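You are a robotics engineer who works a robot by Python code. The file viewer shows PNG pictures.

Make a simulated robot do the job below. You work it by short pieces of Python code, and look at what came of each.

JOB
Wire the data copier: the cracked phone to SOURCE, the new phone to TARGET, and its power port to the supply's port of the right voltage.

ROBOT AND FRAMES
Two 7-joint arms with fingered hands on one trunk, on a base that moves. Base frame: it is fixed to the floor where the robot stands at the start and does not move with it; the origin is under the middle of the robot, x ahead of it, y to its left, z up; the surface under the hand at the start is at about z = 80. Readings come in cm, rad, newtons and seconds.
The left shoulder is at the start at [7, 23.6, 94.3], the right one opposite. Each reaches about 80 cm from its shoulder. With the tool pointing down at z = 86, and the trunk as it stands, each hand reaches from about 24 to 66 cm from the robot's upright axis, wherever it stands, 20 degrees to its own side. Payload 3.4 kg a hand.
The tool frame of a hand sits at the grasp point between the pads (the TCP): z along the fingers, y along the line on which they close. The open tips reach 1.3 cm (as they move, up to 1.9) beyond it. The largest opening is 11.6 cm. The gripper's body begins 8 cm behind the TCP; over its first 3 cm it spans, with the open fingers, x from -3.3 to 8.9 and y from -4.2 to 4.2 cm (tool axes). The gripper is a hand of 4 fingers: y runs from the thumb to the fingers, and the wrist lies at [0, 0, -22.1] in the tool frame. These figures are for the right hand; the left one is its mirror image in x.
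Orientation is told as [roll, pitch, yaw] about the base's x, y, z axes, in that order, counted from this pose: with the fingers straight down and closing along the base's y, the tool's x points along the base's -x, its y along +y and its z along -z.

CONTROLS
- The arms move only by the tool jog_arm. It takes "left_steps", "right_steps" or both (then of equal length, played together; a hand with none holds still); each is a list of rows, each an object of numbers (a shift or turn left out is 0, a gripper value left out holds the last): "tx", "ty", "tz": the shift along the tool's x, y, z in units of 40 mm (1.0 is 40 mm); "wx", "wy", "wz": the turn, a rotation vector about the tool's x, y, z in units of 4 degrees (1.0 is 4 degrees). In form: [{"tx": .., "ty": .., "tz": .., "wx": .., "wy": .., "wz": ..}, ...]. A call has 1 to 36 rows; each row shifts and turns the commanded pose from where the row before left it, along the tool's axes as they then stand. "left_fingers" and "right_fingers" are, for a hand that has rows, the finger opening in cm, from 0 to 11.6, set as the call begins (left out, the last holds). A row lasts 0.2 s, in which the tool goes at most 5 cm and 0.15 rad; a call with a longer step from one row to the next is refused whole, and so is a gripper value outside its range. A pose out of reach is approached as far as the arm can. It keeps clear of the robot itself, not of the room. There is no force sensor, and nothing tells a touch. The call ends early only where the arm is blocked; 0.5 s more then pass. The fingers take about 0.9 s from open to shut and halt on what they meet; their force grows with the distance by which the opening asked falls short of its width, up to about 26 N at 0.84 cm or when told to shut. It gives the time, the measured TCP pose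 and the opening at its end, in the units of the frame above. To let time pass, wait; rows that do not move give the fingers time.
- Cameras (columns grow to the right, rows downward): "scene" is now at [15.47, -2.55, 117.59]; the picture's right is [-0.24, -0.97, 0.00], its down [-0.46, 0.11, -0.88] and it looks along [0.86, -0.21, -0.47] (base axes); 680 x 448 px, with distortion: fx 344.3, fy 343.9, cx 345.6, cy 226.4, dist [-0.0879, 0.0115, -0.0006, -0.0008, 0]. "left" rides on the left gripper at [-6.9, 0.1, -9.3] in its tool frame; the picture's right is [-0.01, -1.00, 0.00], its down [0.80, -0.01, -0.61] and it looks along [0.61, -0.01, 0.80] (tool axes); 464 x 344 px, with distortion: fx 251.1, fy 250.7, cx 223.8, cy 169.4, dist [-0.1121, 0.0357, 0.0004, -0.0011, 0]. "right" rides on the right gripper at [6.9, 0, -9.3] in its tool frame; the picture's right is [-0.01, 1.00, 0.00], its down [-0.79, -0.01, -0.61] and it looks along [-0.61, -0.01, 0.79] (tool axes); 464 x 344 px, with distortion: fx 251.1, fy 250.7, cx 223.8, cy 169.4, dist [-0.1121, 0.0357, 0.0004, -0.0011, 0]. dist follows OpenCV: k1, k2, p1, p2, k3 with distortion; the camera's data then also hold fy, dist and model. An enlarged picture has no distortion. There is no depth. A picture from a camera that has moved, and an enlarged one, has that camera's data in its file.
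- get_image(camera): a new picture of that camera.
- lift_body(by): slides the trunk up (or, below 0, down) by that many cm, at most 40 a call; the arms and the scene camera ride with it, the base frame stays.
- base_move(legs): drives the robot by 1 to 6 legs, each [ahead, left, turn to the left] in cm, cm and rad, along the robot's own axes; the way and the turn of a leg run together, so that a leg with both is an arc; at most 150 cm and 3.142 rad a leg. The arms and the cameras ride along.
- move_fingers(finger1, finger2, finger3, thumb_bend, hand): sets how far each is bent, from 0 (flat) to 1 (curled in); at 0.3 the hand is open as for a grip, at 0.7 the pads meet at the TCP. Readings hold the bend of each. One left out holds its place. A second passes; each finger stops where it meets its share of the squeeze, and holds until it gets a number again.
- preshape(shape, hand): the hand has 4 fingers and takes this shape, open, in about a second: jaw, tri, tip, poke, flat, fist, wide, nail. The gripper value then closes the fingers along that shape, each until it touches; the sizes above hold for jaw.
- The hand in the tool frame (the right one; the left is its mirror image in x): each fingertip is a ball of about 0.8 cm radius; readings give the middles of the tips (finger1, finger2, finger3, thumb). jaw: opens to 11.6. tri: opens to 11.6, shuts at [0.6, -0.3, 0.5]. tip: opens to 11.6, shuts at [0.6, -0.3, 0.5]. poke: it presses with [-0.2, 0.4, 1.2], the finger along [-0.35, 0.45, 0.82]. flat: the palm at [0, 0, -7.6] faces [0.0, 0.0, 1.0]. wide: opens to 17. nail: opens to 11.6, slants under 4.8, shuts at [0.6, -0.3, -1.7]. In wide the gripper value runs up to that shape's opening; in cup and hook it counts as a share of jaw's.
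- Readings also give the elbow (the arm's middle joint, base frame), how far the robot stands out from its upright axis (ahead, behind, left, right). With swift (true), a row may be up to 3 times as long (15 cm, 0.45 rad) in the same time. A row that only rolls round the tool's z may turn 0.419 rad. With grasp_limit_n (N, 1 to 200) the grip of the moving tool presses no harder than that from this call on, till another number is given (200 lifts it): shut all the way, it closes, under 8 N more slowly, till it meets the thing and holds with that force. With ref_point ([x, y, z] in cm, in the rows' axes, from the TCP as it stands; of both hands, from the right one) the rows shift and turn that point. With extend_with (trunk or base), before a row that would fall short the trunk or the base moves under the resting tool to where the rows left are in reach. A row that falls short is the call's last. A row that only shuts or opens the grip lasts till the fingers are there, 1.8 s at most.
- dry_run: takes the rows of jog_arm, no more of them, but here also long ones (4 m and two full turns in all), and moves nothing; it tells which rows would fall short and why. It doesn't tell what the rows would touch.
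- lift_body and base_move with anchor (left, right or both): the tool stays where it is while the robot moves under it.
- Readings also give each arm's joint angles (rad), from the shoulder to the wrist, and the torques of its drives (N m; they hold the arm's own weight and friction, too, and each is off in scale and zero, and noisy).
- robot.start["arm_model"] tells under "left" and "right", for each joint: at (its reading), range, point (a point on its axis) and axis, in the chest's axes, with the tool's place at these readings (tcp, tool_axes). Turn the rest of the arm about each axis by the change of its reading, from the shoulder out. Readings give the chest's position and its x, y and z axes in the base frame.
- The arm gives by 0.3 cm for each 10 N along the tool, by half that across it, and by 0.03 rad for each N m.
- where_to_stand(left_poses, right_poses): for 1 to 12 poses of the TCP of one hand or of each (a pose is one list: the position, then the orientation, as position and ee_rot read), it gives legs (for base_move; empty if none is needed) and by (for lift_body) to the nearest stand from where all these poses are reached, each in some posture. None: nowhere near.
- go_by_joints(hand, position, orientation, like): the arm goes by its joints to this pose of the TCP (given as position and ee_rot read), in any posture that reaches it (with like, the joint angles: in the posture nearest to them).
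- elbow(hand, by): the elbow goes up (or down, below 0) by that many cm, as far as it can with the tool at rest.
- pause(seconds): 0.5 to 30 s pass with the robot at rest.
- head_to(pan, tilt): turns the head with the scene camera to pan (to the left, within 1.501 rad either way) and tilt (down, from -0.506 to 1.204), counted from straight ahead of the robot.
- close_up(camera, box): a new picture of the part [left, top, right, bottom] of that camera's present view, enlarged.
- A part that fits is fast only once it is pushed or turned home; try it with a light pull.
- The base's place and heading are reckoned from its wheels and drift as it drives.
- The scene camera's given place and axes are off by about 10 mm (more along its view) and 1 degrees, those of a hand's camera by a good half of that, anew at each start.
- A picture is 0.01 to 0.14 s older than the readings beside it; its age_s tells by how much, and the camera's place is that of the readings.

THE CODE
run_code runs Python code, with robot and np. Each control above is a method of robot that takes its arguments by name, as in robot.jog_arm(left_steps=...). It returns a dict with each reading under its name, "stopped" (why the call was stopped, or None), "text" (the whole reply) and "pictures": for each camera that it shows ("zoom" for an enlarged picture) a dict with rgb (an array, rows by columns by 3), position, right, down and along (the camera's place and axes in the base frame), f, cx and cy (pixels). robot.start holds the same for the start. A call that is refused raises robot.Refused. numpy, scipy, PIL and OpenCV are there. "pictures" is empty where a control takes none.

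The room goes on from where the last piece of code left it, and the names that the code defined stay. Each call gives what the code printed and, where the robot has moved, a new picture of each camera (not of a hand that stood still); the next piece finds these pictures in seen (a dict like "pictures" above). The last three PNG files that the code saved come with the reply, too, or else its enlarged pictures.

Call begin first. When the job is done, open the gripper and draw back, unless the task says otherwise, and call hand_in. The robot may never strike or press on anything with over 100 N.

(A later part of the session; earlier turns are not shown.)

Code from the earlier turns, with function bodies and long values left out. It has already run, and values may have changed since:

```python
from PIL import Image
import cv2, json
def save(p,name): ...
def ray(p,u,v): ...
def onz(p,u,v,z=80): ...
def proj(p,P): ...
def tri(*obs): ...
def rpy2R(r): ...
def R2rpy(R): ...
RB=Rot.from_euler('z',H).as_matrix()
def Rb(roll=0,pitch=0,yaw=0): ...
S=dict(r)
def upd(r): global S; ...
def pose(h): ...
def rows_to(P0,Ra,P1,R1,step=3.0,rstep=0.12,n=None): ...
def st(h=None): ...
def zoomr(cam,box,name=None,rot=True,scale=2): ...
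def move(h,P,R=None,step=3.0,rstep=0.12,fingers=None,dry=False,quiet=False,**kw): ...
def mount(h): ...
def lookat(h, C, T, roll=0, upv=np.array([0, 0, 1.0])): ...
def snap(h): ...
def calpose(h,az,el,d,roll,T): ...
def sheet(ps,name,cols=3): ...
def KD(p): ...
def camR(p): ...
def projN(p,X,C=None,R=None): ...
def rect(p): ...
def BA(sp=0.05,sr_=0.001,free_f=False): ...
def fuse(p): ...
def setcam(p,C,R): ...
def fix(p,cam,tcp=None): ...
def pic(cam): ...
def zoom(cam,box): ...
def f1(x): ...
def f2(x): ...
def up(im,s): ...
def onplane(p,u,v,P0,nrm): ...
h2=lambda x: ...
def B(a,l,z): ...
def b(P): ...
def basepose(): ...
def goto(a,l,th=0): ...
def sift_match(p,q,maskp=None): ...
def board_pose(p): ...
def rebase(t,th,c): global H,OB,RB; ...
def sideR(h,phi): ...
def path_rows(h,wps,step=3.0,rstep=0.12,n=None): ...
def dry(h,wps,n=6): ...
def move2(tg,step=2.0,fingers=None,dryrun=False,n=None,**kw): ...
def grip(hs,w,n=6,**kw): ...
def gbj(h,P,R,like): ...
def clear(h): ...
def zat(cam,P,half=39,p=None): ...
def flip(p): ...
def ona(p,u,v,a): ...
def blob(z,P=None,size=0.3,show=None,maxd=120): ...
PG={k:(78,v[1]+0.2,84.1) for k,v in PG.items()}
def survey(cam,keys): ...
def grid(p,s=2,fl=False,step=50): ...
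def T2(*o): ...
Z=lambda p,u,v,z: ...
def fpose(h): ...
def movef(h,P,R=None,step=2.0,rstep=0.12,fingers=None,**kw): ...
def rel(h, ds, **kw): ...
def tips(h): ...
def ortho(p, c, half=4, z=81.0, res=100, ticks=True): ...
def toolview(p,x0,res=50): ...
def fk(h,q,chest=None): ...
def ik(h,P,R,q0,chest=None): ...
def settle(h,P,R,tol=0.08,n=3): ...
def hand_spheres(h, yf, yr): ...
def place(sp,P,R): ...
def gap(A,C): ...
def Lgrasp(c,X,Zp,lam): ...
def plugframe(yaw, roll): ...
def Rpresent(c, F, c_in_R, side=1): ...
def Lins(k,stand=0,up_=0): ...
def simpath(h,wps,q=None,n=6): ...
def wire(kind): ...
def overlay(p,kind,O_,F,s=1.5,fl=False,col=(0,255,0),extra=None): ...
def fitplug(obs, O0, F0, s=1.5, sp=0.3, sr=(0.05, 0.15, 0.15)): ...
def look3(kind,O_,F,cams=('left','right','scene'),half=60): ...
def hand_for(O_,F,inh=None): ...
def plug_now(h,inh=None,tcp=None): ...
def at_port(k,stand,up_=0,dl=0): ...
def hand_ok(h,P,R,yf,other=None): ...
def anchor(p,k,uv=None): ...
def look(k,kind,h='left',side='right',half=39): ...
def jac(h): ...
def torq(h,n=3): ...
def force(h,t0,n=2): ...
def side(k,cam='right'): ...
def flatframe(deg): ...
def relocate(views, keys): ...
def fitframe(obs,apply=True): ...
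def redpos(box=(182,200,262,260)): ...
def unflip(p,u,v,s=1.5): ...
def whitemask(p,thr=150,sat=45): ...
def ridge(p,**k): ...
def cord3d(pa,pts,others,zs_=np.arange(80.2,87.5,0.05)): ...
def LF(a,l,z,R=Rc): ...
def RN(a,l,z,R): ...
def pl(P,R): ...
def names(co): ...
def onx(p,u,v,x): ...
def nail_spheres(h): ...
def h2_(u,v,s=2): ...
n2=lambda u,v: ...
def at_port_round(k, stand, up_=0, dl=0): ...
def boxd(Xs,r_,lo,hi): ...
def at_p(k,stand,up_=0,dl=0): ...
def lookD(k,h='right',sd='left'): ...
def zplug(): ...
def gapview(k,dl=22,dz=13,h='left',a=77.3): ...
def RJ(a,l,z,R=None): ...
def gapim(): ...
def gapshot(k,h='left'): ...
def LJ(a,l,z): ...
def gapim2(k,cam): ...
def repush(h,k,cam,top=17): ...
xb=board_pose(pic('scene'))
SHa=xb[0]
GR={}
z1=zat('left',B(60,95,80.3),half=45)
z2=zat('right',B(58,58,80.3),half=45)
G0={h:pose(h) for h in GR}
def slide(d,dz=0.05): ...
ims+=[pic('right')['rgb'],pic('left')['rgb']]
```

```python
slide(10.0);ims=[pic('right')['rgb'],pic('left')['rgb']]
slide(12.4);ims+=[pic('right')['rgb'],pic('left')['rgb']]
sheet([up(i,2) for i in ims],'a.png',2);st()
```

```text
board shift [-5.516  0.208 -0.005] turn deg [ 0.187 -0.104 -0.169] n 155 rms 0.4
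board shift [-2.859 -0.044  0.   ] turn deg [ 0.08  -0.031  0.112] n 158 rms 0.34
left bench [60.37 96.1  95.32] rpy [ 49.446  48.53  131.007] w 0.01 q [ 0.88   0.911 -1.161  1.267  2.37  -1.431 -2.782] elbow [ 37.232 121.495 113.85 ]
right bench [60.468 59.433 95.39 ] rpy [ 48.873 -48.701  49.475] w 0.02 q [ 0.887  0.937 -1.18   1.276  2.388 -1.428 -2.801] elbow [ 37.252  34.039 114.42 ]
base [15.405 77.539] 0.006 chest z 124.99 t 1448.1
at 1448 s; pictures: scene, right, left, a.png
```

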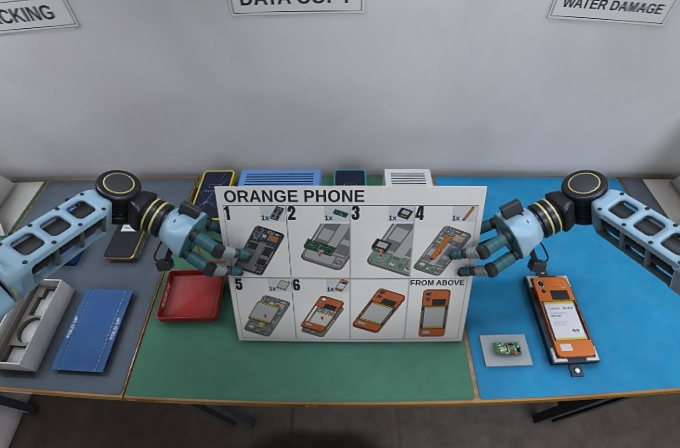

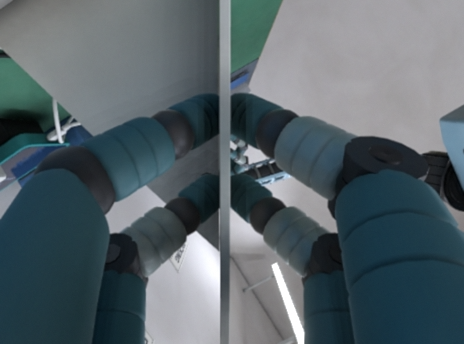

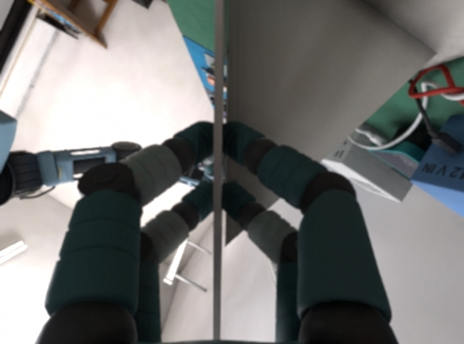

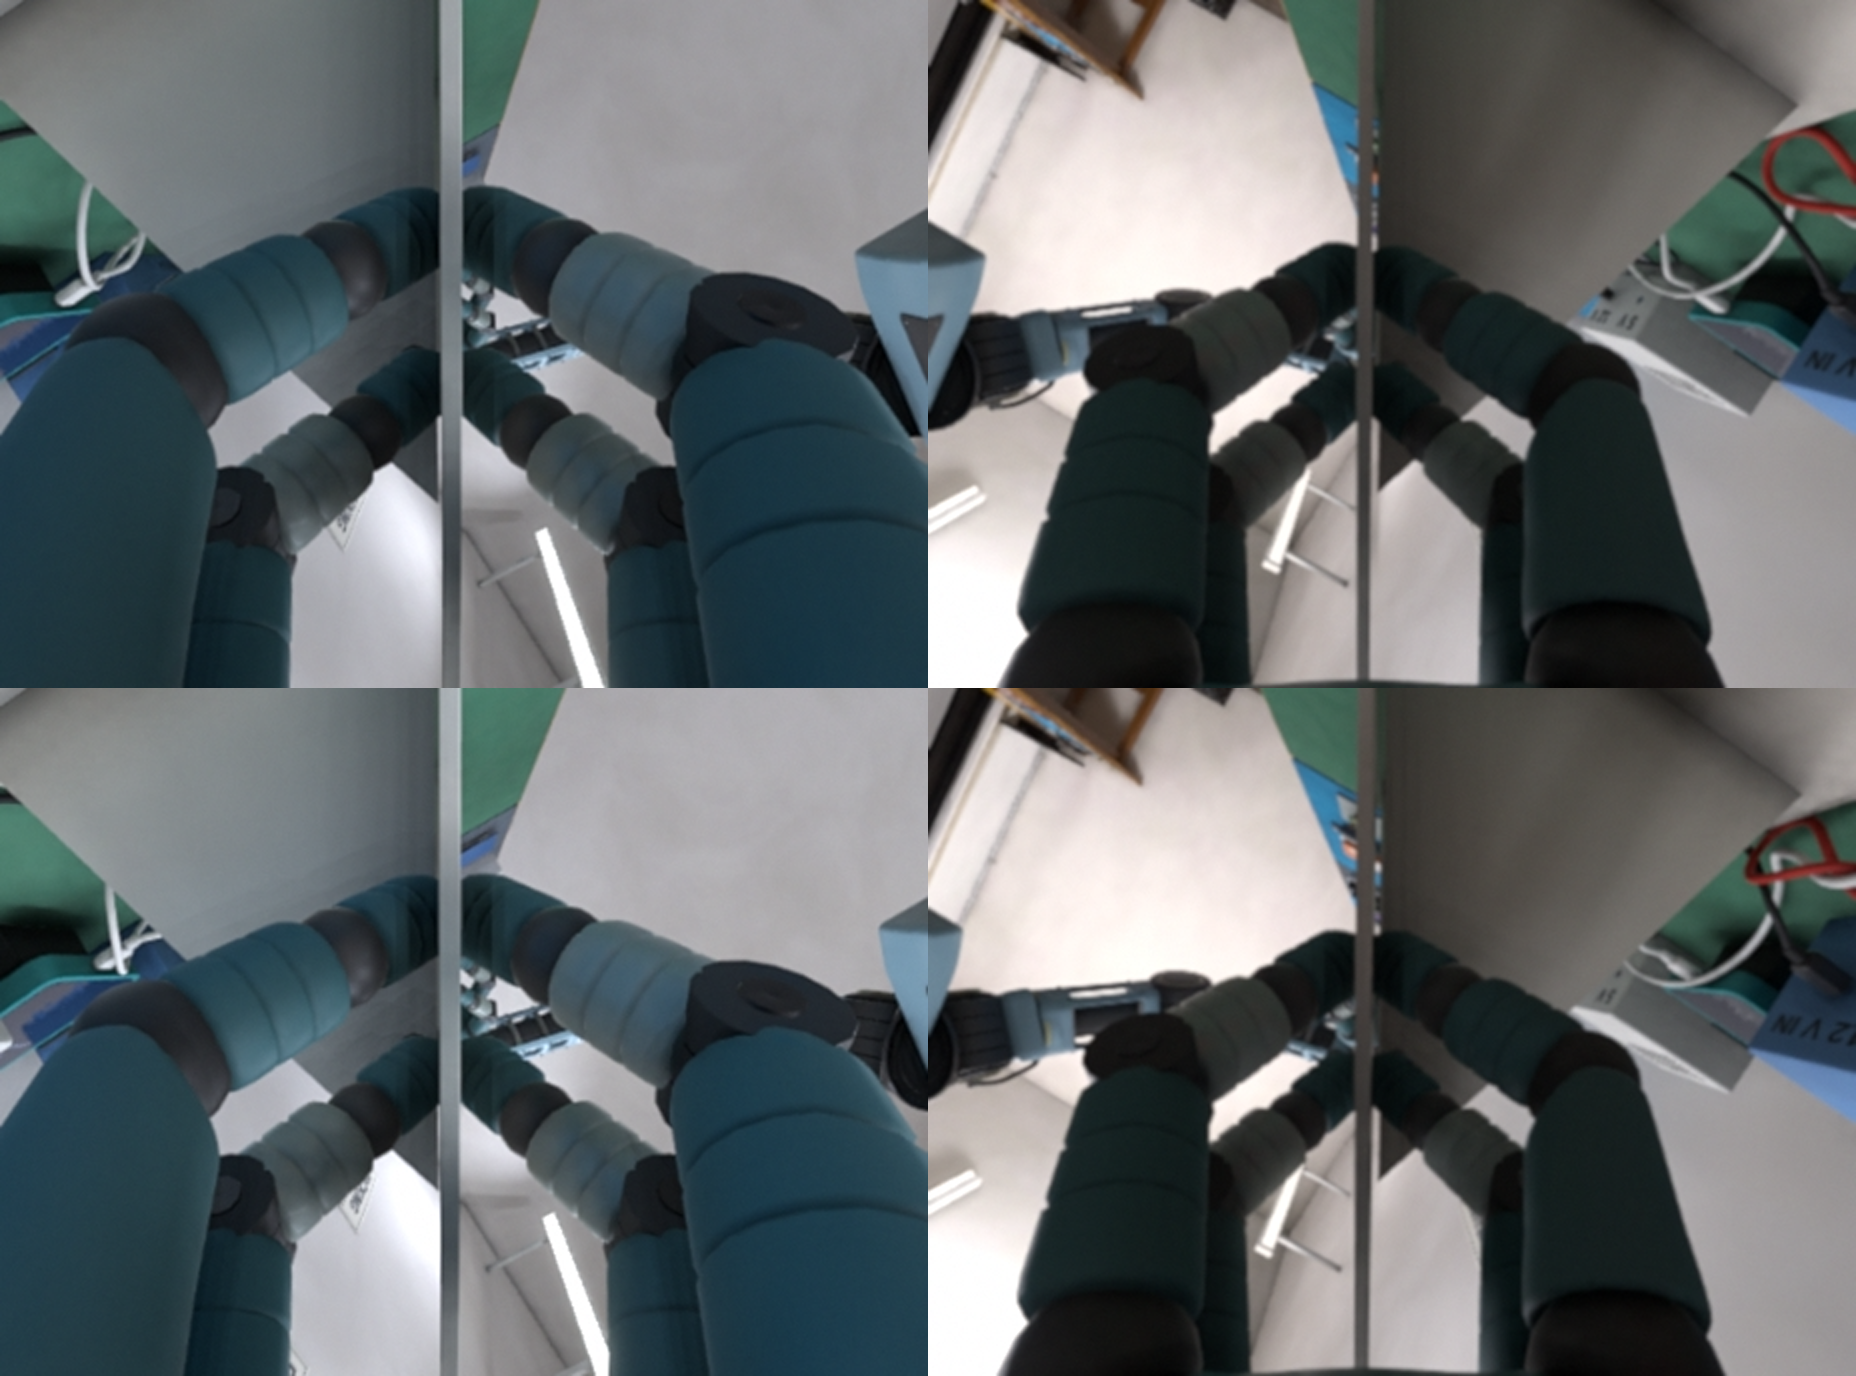

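```python
move2({h:(G0[h][0]+RB@np.array([12.4,0,0.0]),G0[h][1]) for h in GR},step=0.3)
grip(['left','right'],4.5,n=7)
G1={h:pose(h) for h in GR}
move2({h:(G1[h][0]-8*G1[h][1][:,2],G1[h][1]) for h in GR},step=1.2)
move2({h:(G1[h][0]-12*G1[h][1][:,2]+[0,0,12],G1[h][1]) for h in GR},step=2.5)
upd(robot.pause(seconds=1));x_=board_pose(pic('scene'));st()
VW={}
for h,C,T in [('right',(75.5,36,106),(75.5,72,83)),('left',(75.5,126,106),(75.5,92,83))]:
    Pv,Rv=lookat(h,B(*C),B(*T));VW[h]=(Pv,Rv);print(h,b(Pv));dry(h,[(Pv+[0,0,5],Rv),(Pv,Rv)],n=10)
```

```text
left width 4.46 [[-1.98, 3.14, 0.42], [1.84, 3.01, 0.56], [1.87, -2.97, 0.43], [-1.86, -2.99, 0.39]] [0.54, 0.55, 0.55, 0.54]
right width 4.5 [[1.87, 3.04, 0.5], [-1.89, 2.99, 0.49], [-1.92, -2.93, 0.48], [1.94, -3.05, 0.4]] [0.55, 0.55, 0.55, 0.54]
board shift [-2.822 -0.02  -0.02 ] turn deg [ 0.123 -0.263  0.076] n 147 rms 0.35
left bench [ 63.525 107.041 112.63 ] rpy [ 49.389  49.045 130.835] w 4.47 q [ 1.218  1.    -1.068  1.059  2.44  -1.861 -2.611] elbow [ 38.645 123.106 120.73 ]
right bench [ 63.106  48.879 112.39 ] rpy [ 49.16  -49.16   49.132] w 4.5 q [ 1.187  1.033 -1.038  1.096  2.44  -1.854 -2.606] elbow [ 38.018  32.171 120.43 ]
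base [15.413 77.543] 0.006 chest z 124.86 t 1456.0
right [ 75.492  44.089 100.447]
right right hand would fall short: row 8, 9, 10 (row 8: joint 7 at its end (1 is at the shoulder); short by 0.8 cm and 0.035 rad; another posture of the arm reaches the last pose; with extend_with the robot looks for a place from which the rows are in reach)
left [ 75.29  115.591  99.354]
left left hand would fall short: row 7, 8, 9, 10 (row 7: joint 7 at its end (1 is at the shoulder); short by 1.2 cm and 0.07 rad; another posture of the arm reaches the last pose; with extend_with the robot looks for a place from which the rows are in reach)
at 1456 s; pictures: scene, right, left
```

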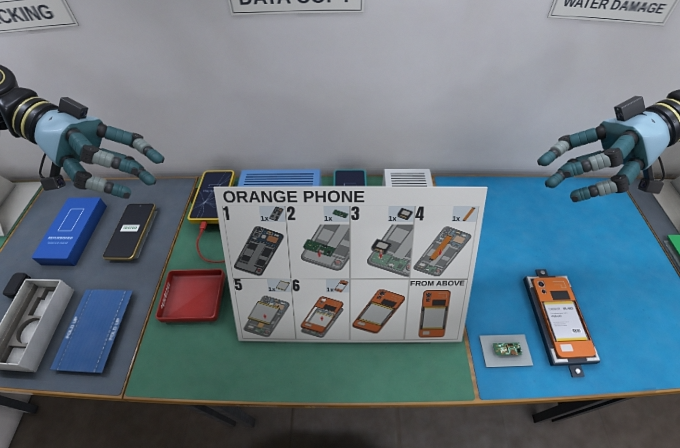

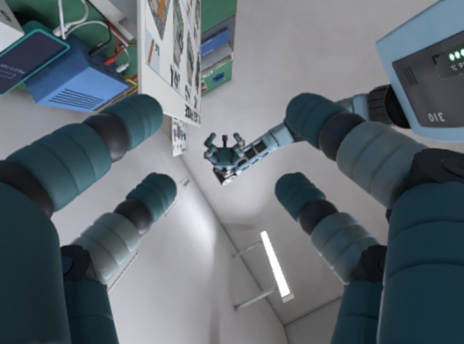

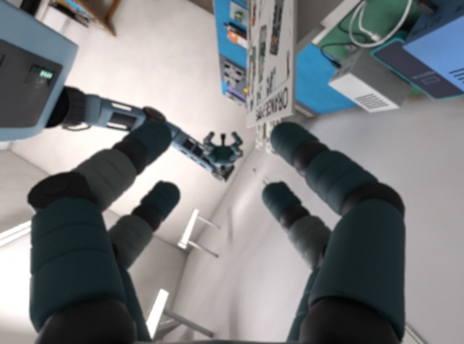

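```python
move2({h:(pose(h)[0]+RB@np.array([-3,-4 if h=='right' else 4,0]),pose(h)[1]) for h in GR},step=2)
upd(robot.lift_body(by=4))
goto(27.5,77.6)
st()
def clr2(h):
    P,R=pose(h);Wr=b(P-22.1*R[:,2]);E=b(S[h+'_elbow'])
    pts=[Wr+(E-Wr)*t for t in np.linspace(0,1,20)]+[b(P-k*R[:,2]) for k in range(0,22,2)]
    return round(min(np.linalg.norm([p[0]-66.6,max(0,56.8-p[1],p[1]-98.8),p[2]-106.4]) for p in pts),1)
OKV={}
for h,C,T in [('right',(76.5,40,104),(76.5,68,84)),('left',(76.5,124,104),(76.5,98,84))]:
    Pv,Rv=lookat(h,B(*C),B(*T));VW[h]=(Pv,Rv);print(h,b(Pv));OKV[h]=dry(h,[(Pv+[0,0,10],Rv),(Pv,Rv)],n=10)
    simpath(h,[(Pv+[0,0,10],Rv),(Pv,Rv)])
```

```text
base (array([27.532, 78.406]), np.float64(0.0005081544182041209))
left bench [ 72.481 110.807 116.71 ] rpy [ 49.217  49.102 130.835] w 4.47 q [ 1.185  1.129 -1.068  1.117  2.484 -1.908 -2.655] elbow [ 47.905 125.325 125.01 ]
right bench [ 71.932  44.998 116.49 ] rpy [ 48.988 -49.16   49.246] w 4.5 q [ 1.162  1.168 -1.065  1.15   2.494 -1.897 -2.667] elbow [ 47.133  30.621 125.33 ]
base [27.532 78.406] 0.001 chest z 128.95 t 1460.1
right [76.492 47.791 98.036]
right every row is in reach
right [ 76.5  47.8 108. ] q [ 1.26  1.14 -1.18  1.61  1.73 -1.56 -2.69] err 0.0 board 23.1 elbow [ 48.  31. 126.]
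right [76.5 47.8 98. ] q [ 1.1   1.11 -1.26  1.55  1.66 -1.34 -2.78] err 0.0 board 24.0 elbow [ 48.  31. 123.]
left [ 76.29  114.015  96.732]
left every row is in reach
left [ 76.3 114.  106.7] q [ 1.25  1.19 -1.19  1.53  1.7  -1.57 -2.83] err 0.0 board 24.1 elbow [ 47. 126. 126.]
left [ 76.3 114.   96.7] q [ 1.09  1.14 -1.27  1.45  1.65 -1.34 -2.91] err 0.0 board 26.8 elbow [ 47. 126. 123.]
at 1460 s; pictures: scene, right, left
```

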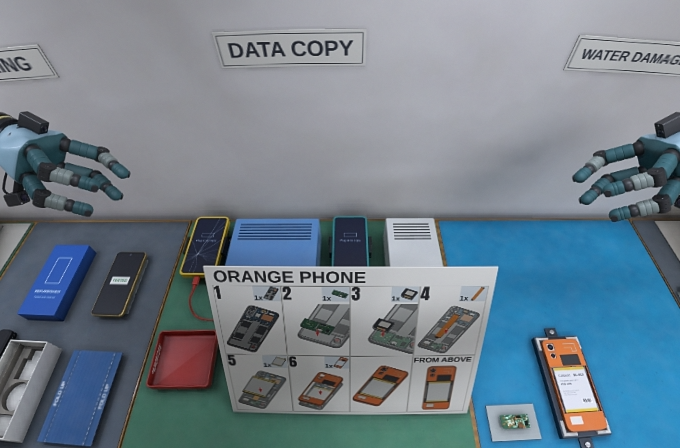

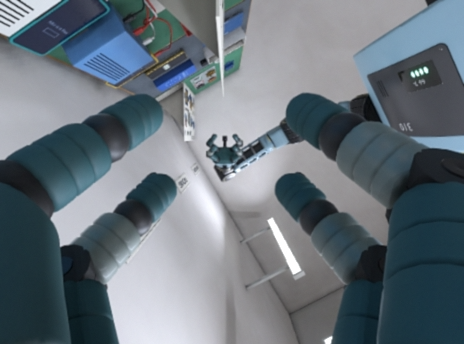

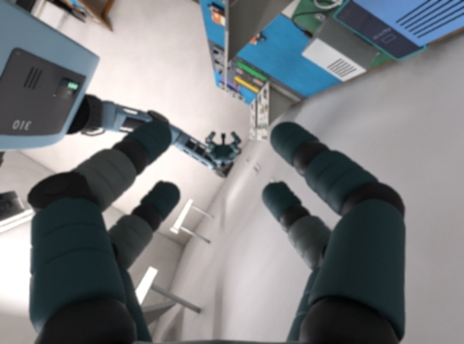

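```python
for h in VW:
    Pv,Rv=VW[h];move(h,Pv+[0,0,10],Rv,fingers=6);move(h,Pv,Rv,step=2);print(h,clr2(h))
upd(robot.pause(seconds=1))
zr_=zat('right',B(75.5,70,83),half=95);zl_=zat('left',B(75.5,97,83),half=95)
sheet([up(flip(zr_),2),up(flip(zl_),2)],'a.png',2)
ims=[]
for k,h in [('v12','right'),('teal','right'),('in12','left'),('src','left'),('tgt','left'),('crk','left')]:
    z=zat(h,B(*PG[k])-RB[:,0]*1.0,half=39);im=up(flip(z),1.35).copy();cv2.putText(im,k,(10,30),0,1,(255,255,0),2);ims.append(im)
sheet(ims,'b.png',3)
```

```text
right 15.0
left 19.8
at 1469 s; pictures: scene, right, left, a.png, b.png
```

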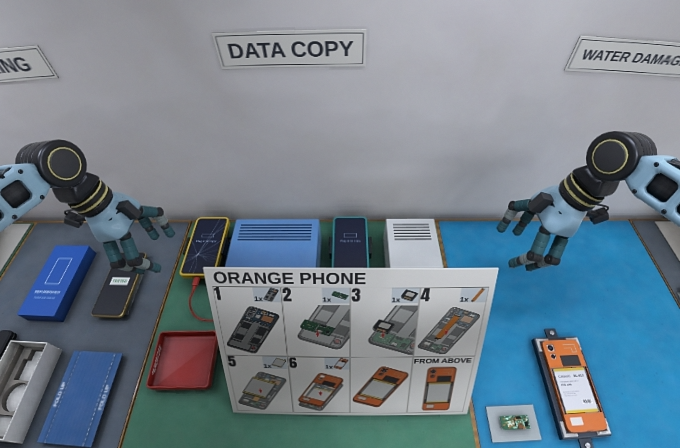

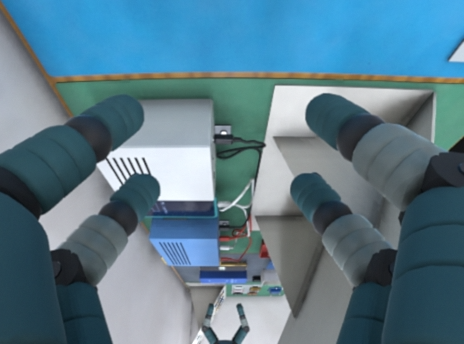

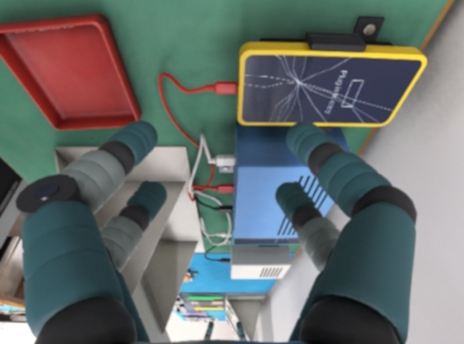

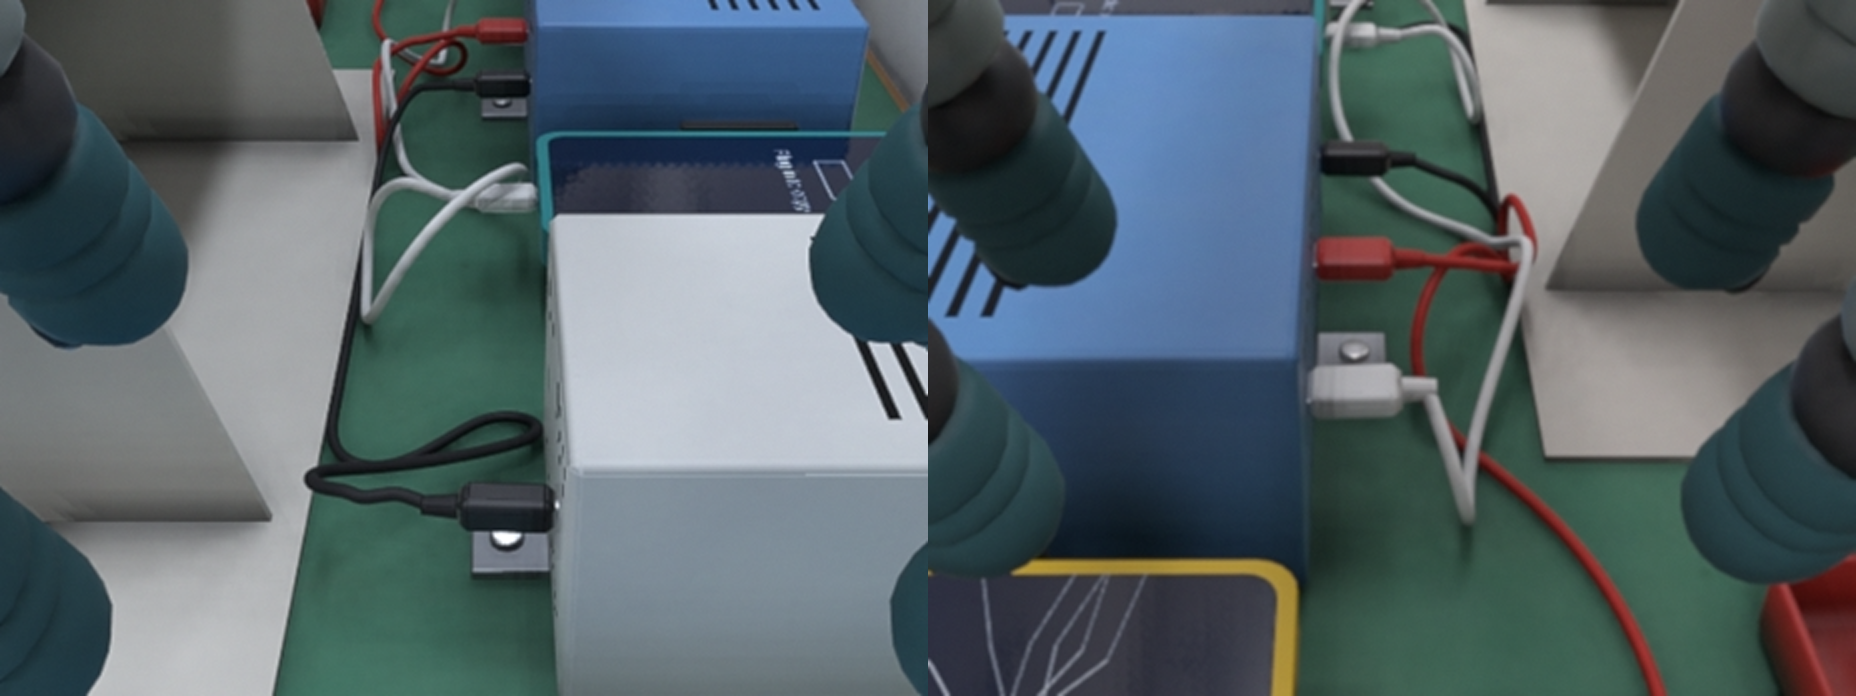

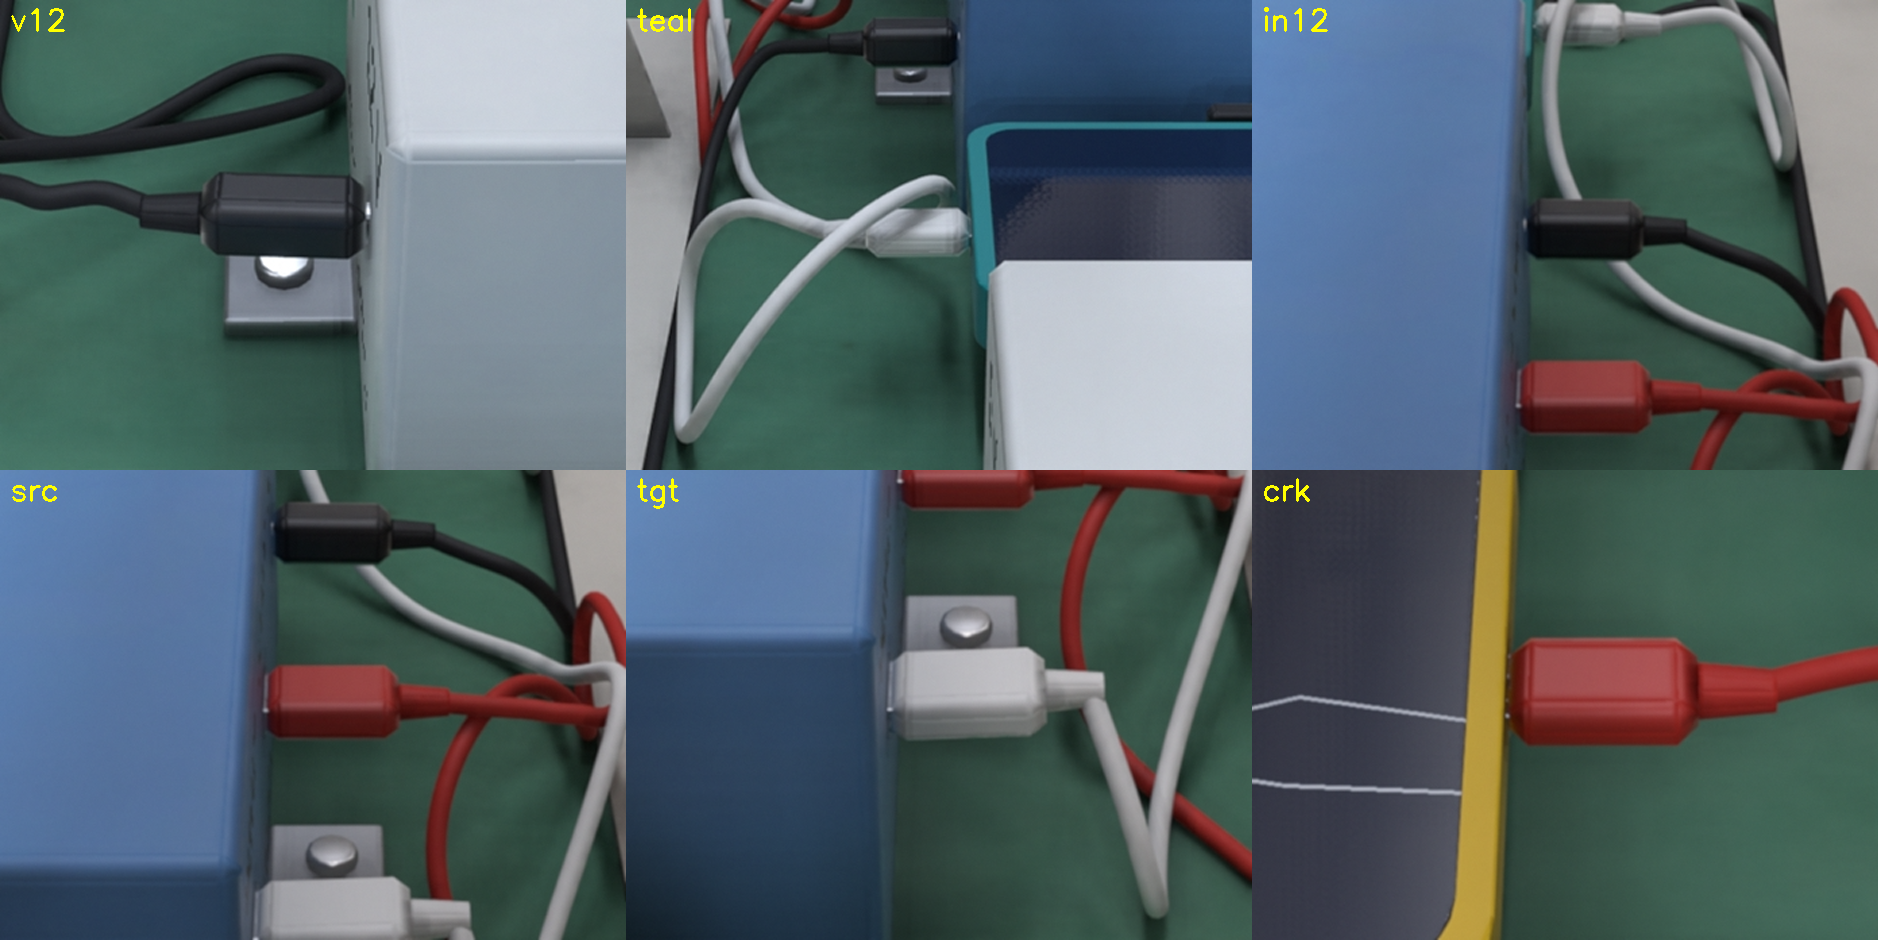

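```python
def shots():
    o_=[]
    for k,h in [('v12','right'),('teal','right'),('in12','left'),('src','left'),('tgt','left'),('crk','left')]:
        z=zat(h,B(*PG[k])-RB[:,0]*1.0,half=39);u_,v_=projN(z,B(*PG[k])-RB[:,0]*0.4)[0].astype(int)
        o_.append(up(z['rgb'][v_-50:v_+50,u_-40:u_+40],4))
    return o_
s1=shots();upd(robot.pause(seconds=20));s2=shots()
sheet(s1+s2,'a.png',6)
move2({h:(VW[h][0]+RB@np.array([-2,-3 if h=='right' else 3,17]),VW[h][1]) for h in VW},step=2.5)
goto(10,78)
upd(robot.head_to(pan=0,tilt=0.8));upd(robot.pause(seconds=1))
ps=pic('scene');x_=board_pose(ps);st()
Image.fromarray(up(ps['rgb'],2)).save('b.png')
```

```text
base (array([ 9.656, 77.559]), np.float64(-0.0024918455817958818))
board shift [-3.103 -0.025  0.024] turn deg [ 0.067 -0.233  0.021] n 159 rms 0.37
left bench [ 56.858 116.62  113.6  ] rpy [-0.172 14.954 89.296] w 5.99 q [ 1.306  1.269 -1.059  1.539  1.74  -1.754 -2.861] elbow [ 27.177 126.426 127.8  ]
right bench [ 56.613  44.058 115.3  ] rpy [  0.057 -17.533  90.385] w 5.95 q [ 1.337  1.234 -1.061  1.653  1.801 -1.738 -2.691] elbow [ 28.235  29.033 128.06 ]
base [ 9.656 77.559] -0.002 chest z 129.16 t 1495.0
at 1495 s; pictures: scene, right, left, a.png, b.png
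```

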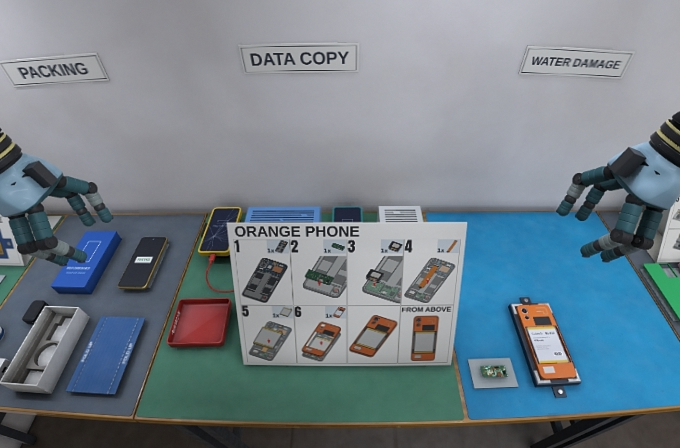

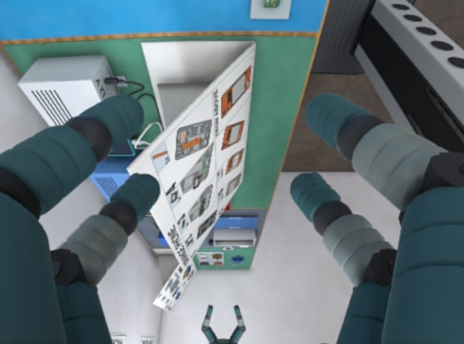

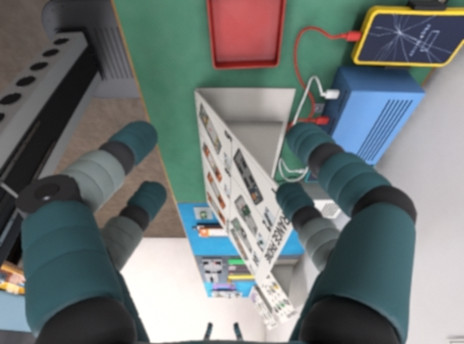

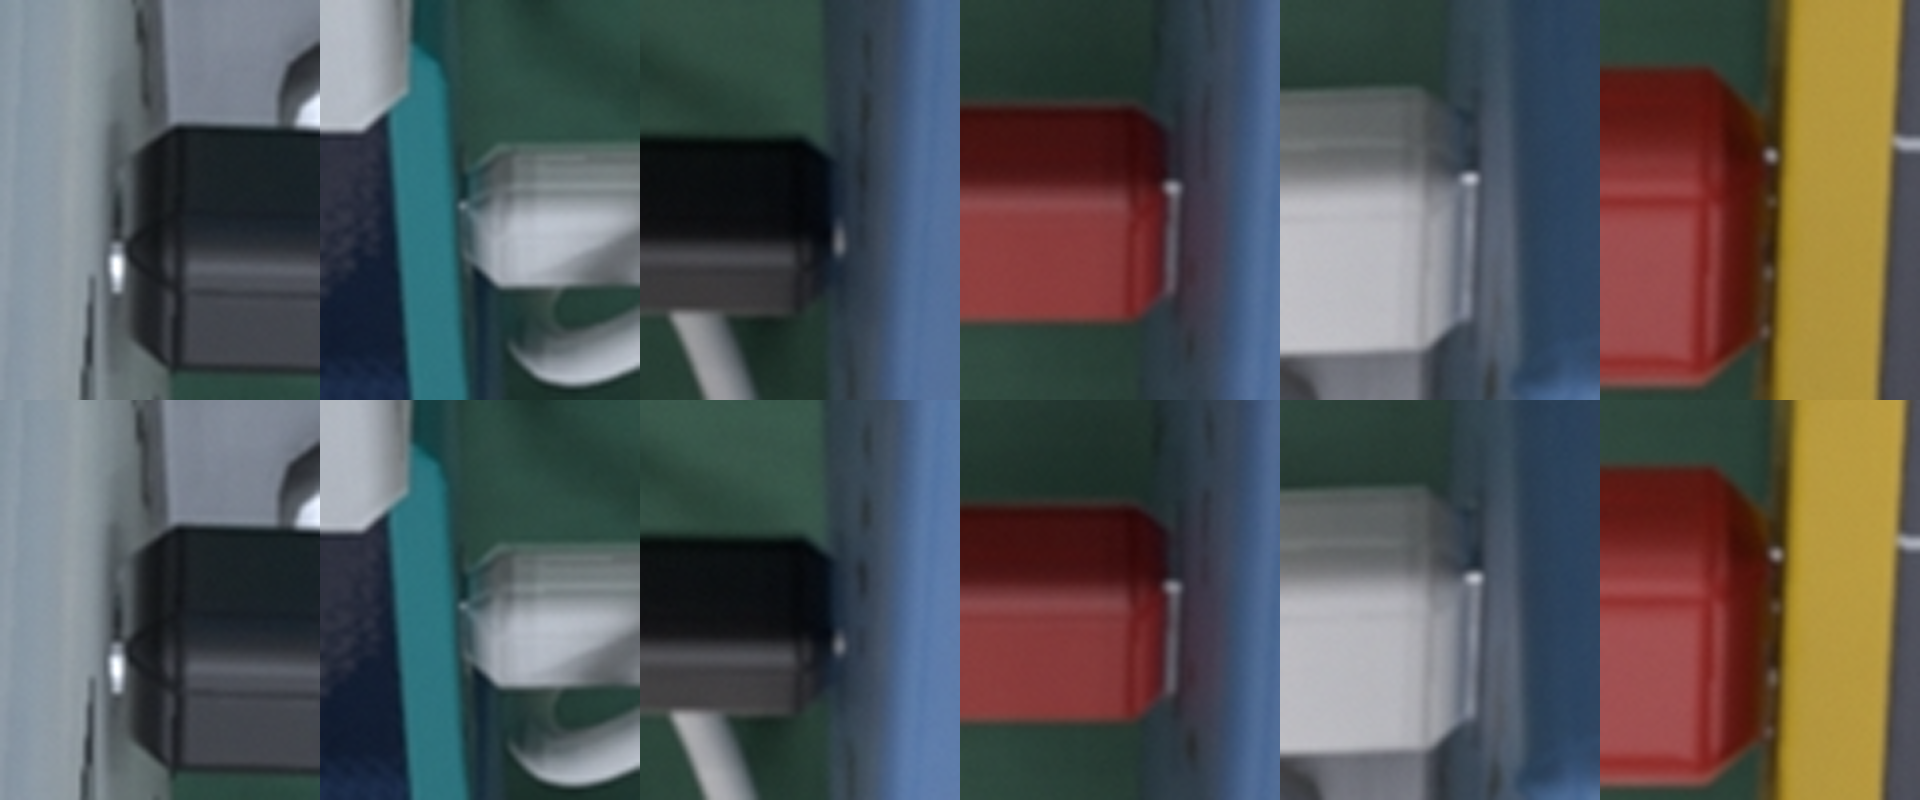

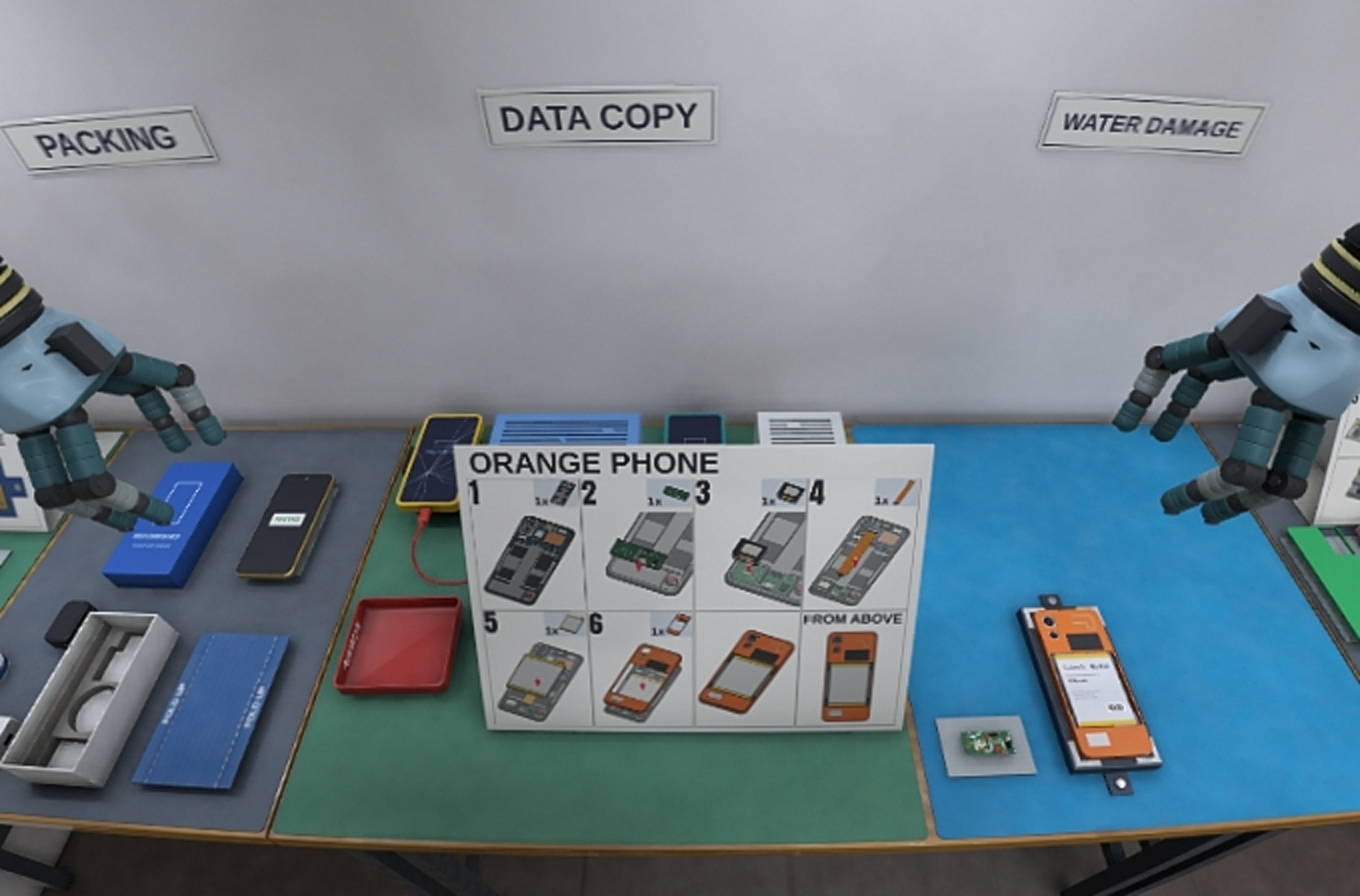

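Request:
hand_in()

```text
Handed in.
```

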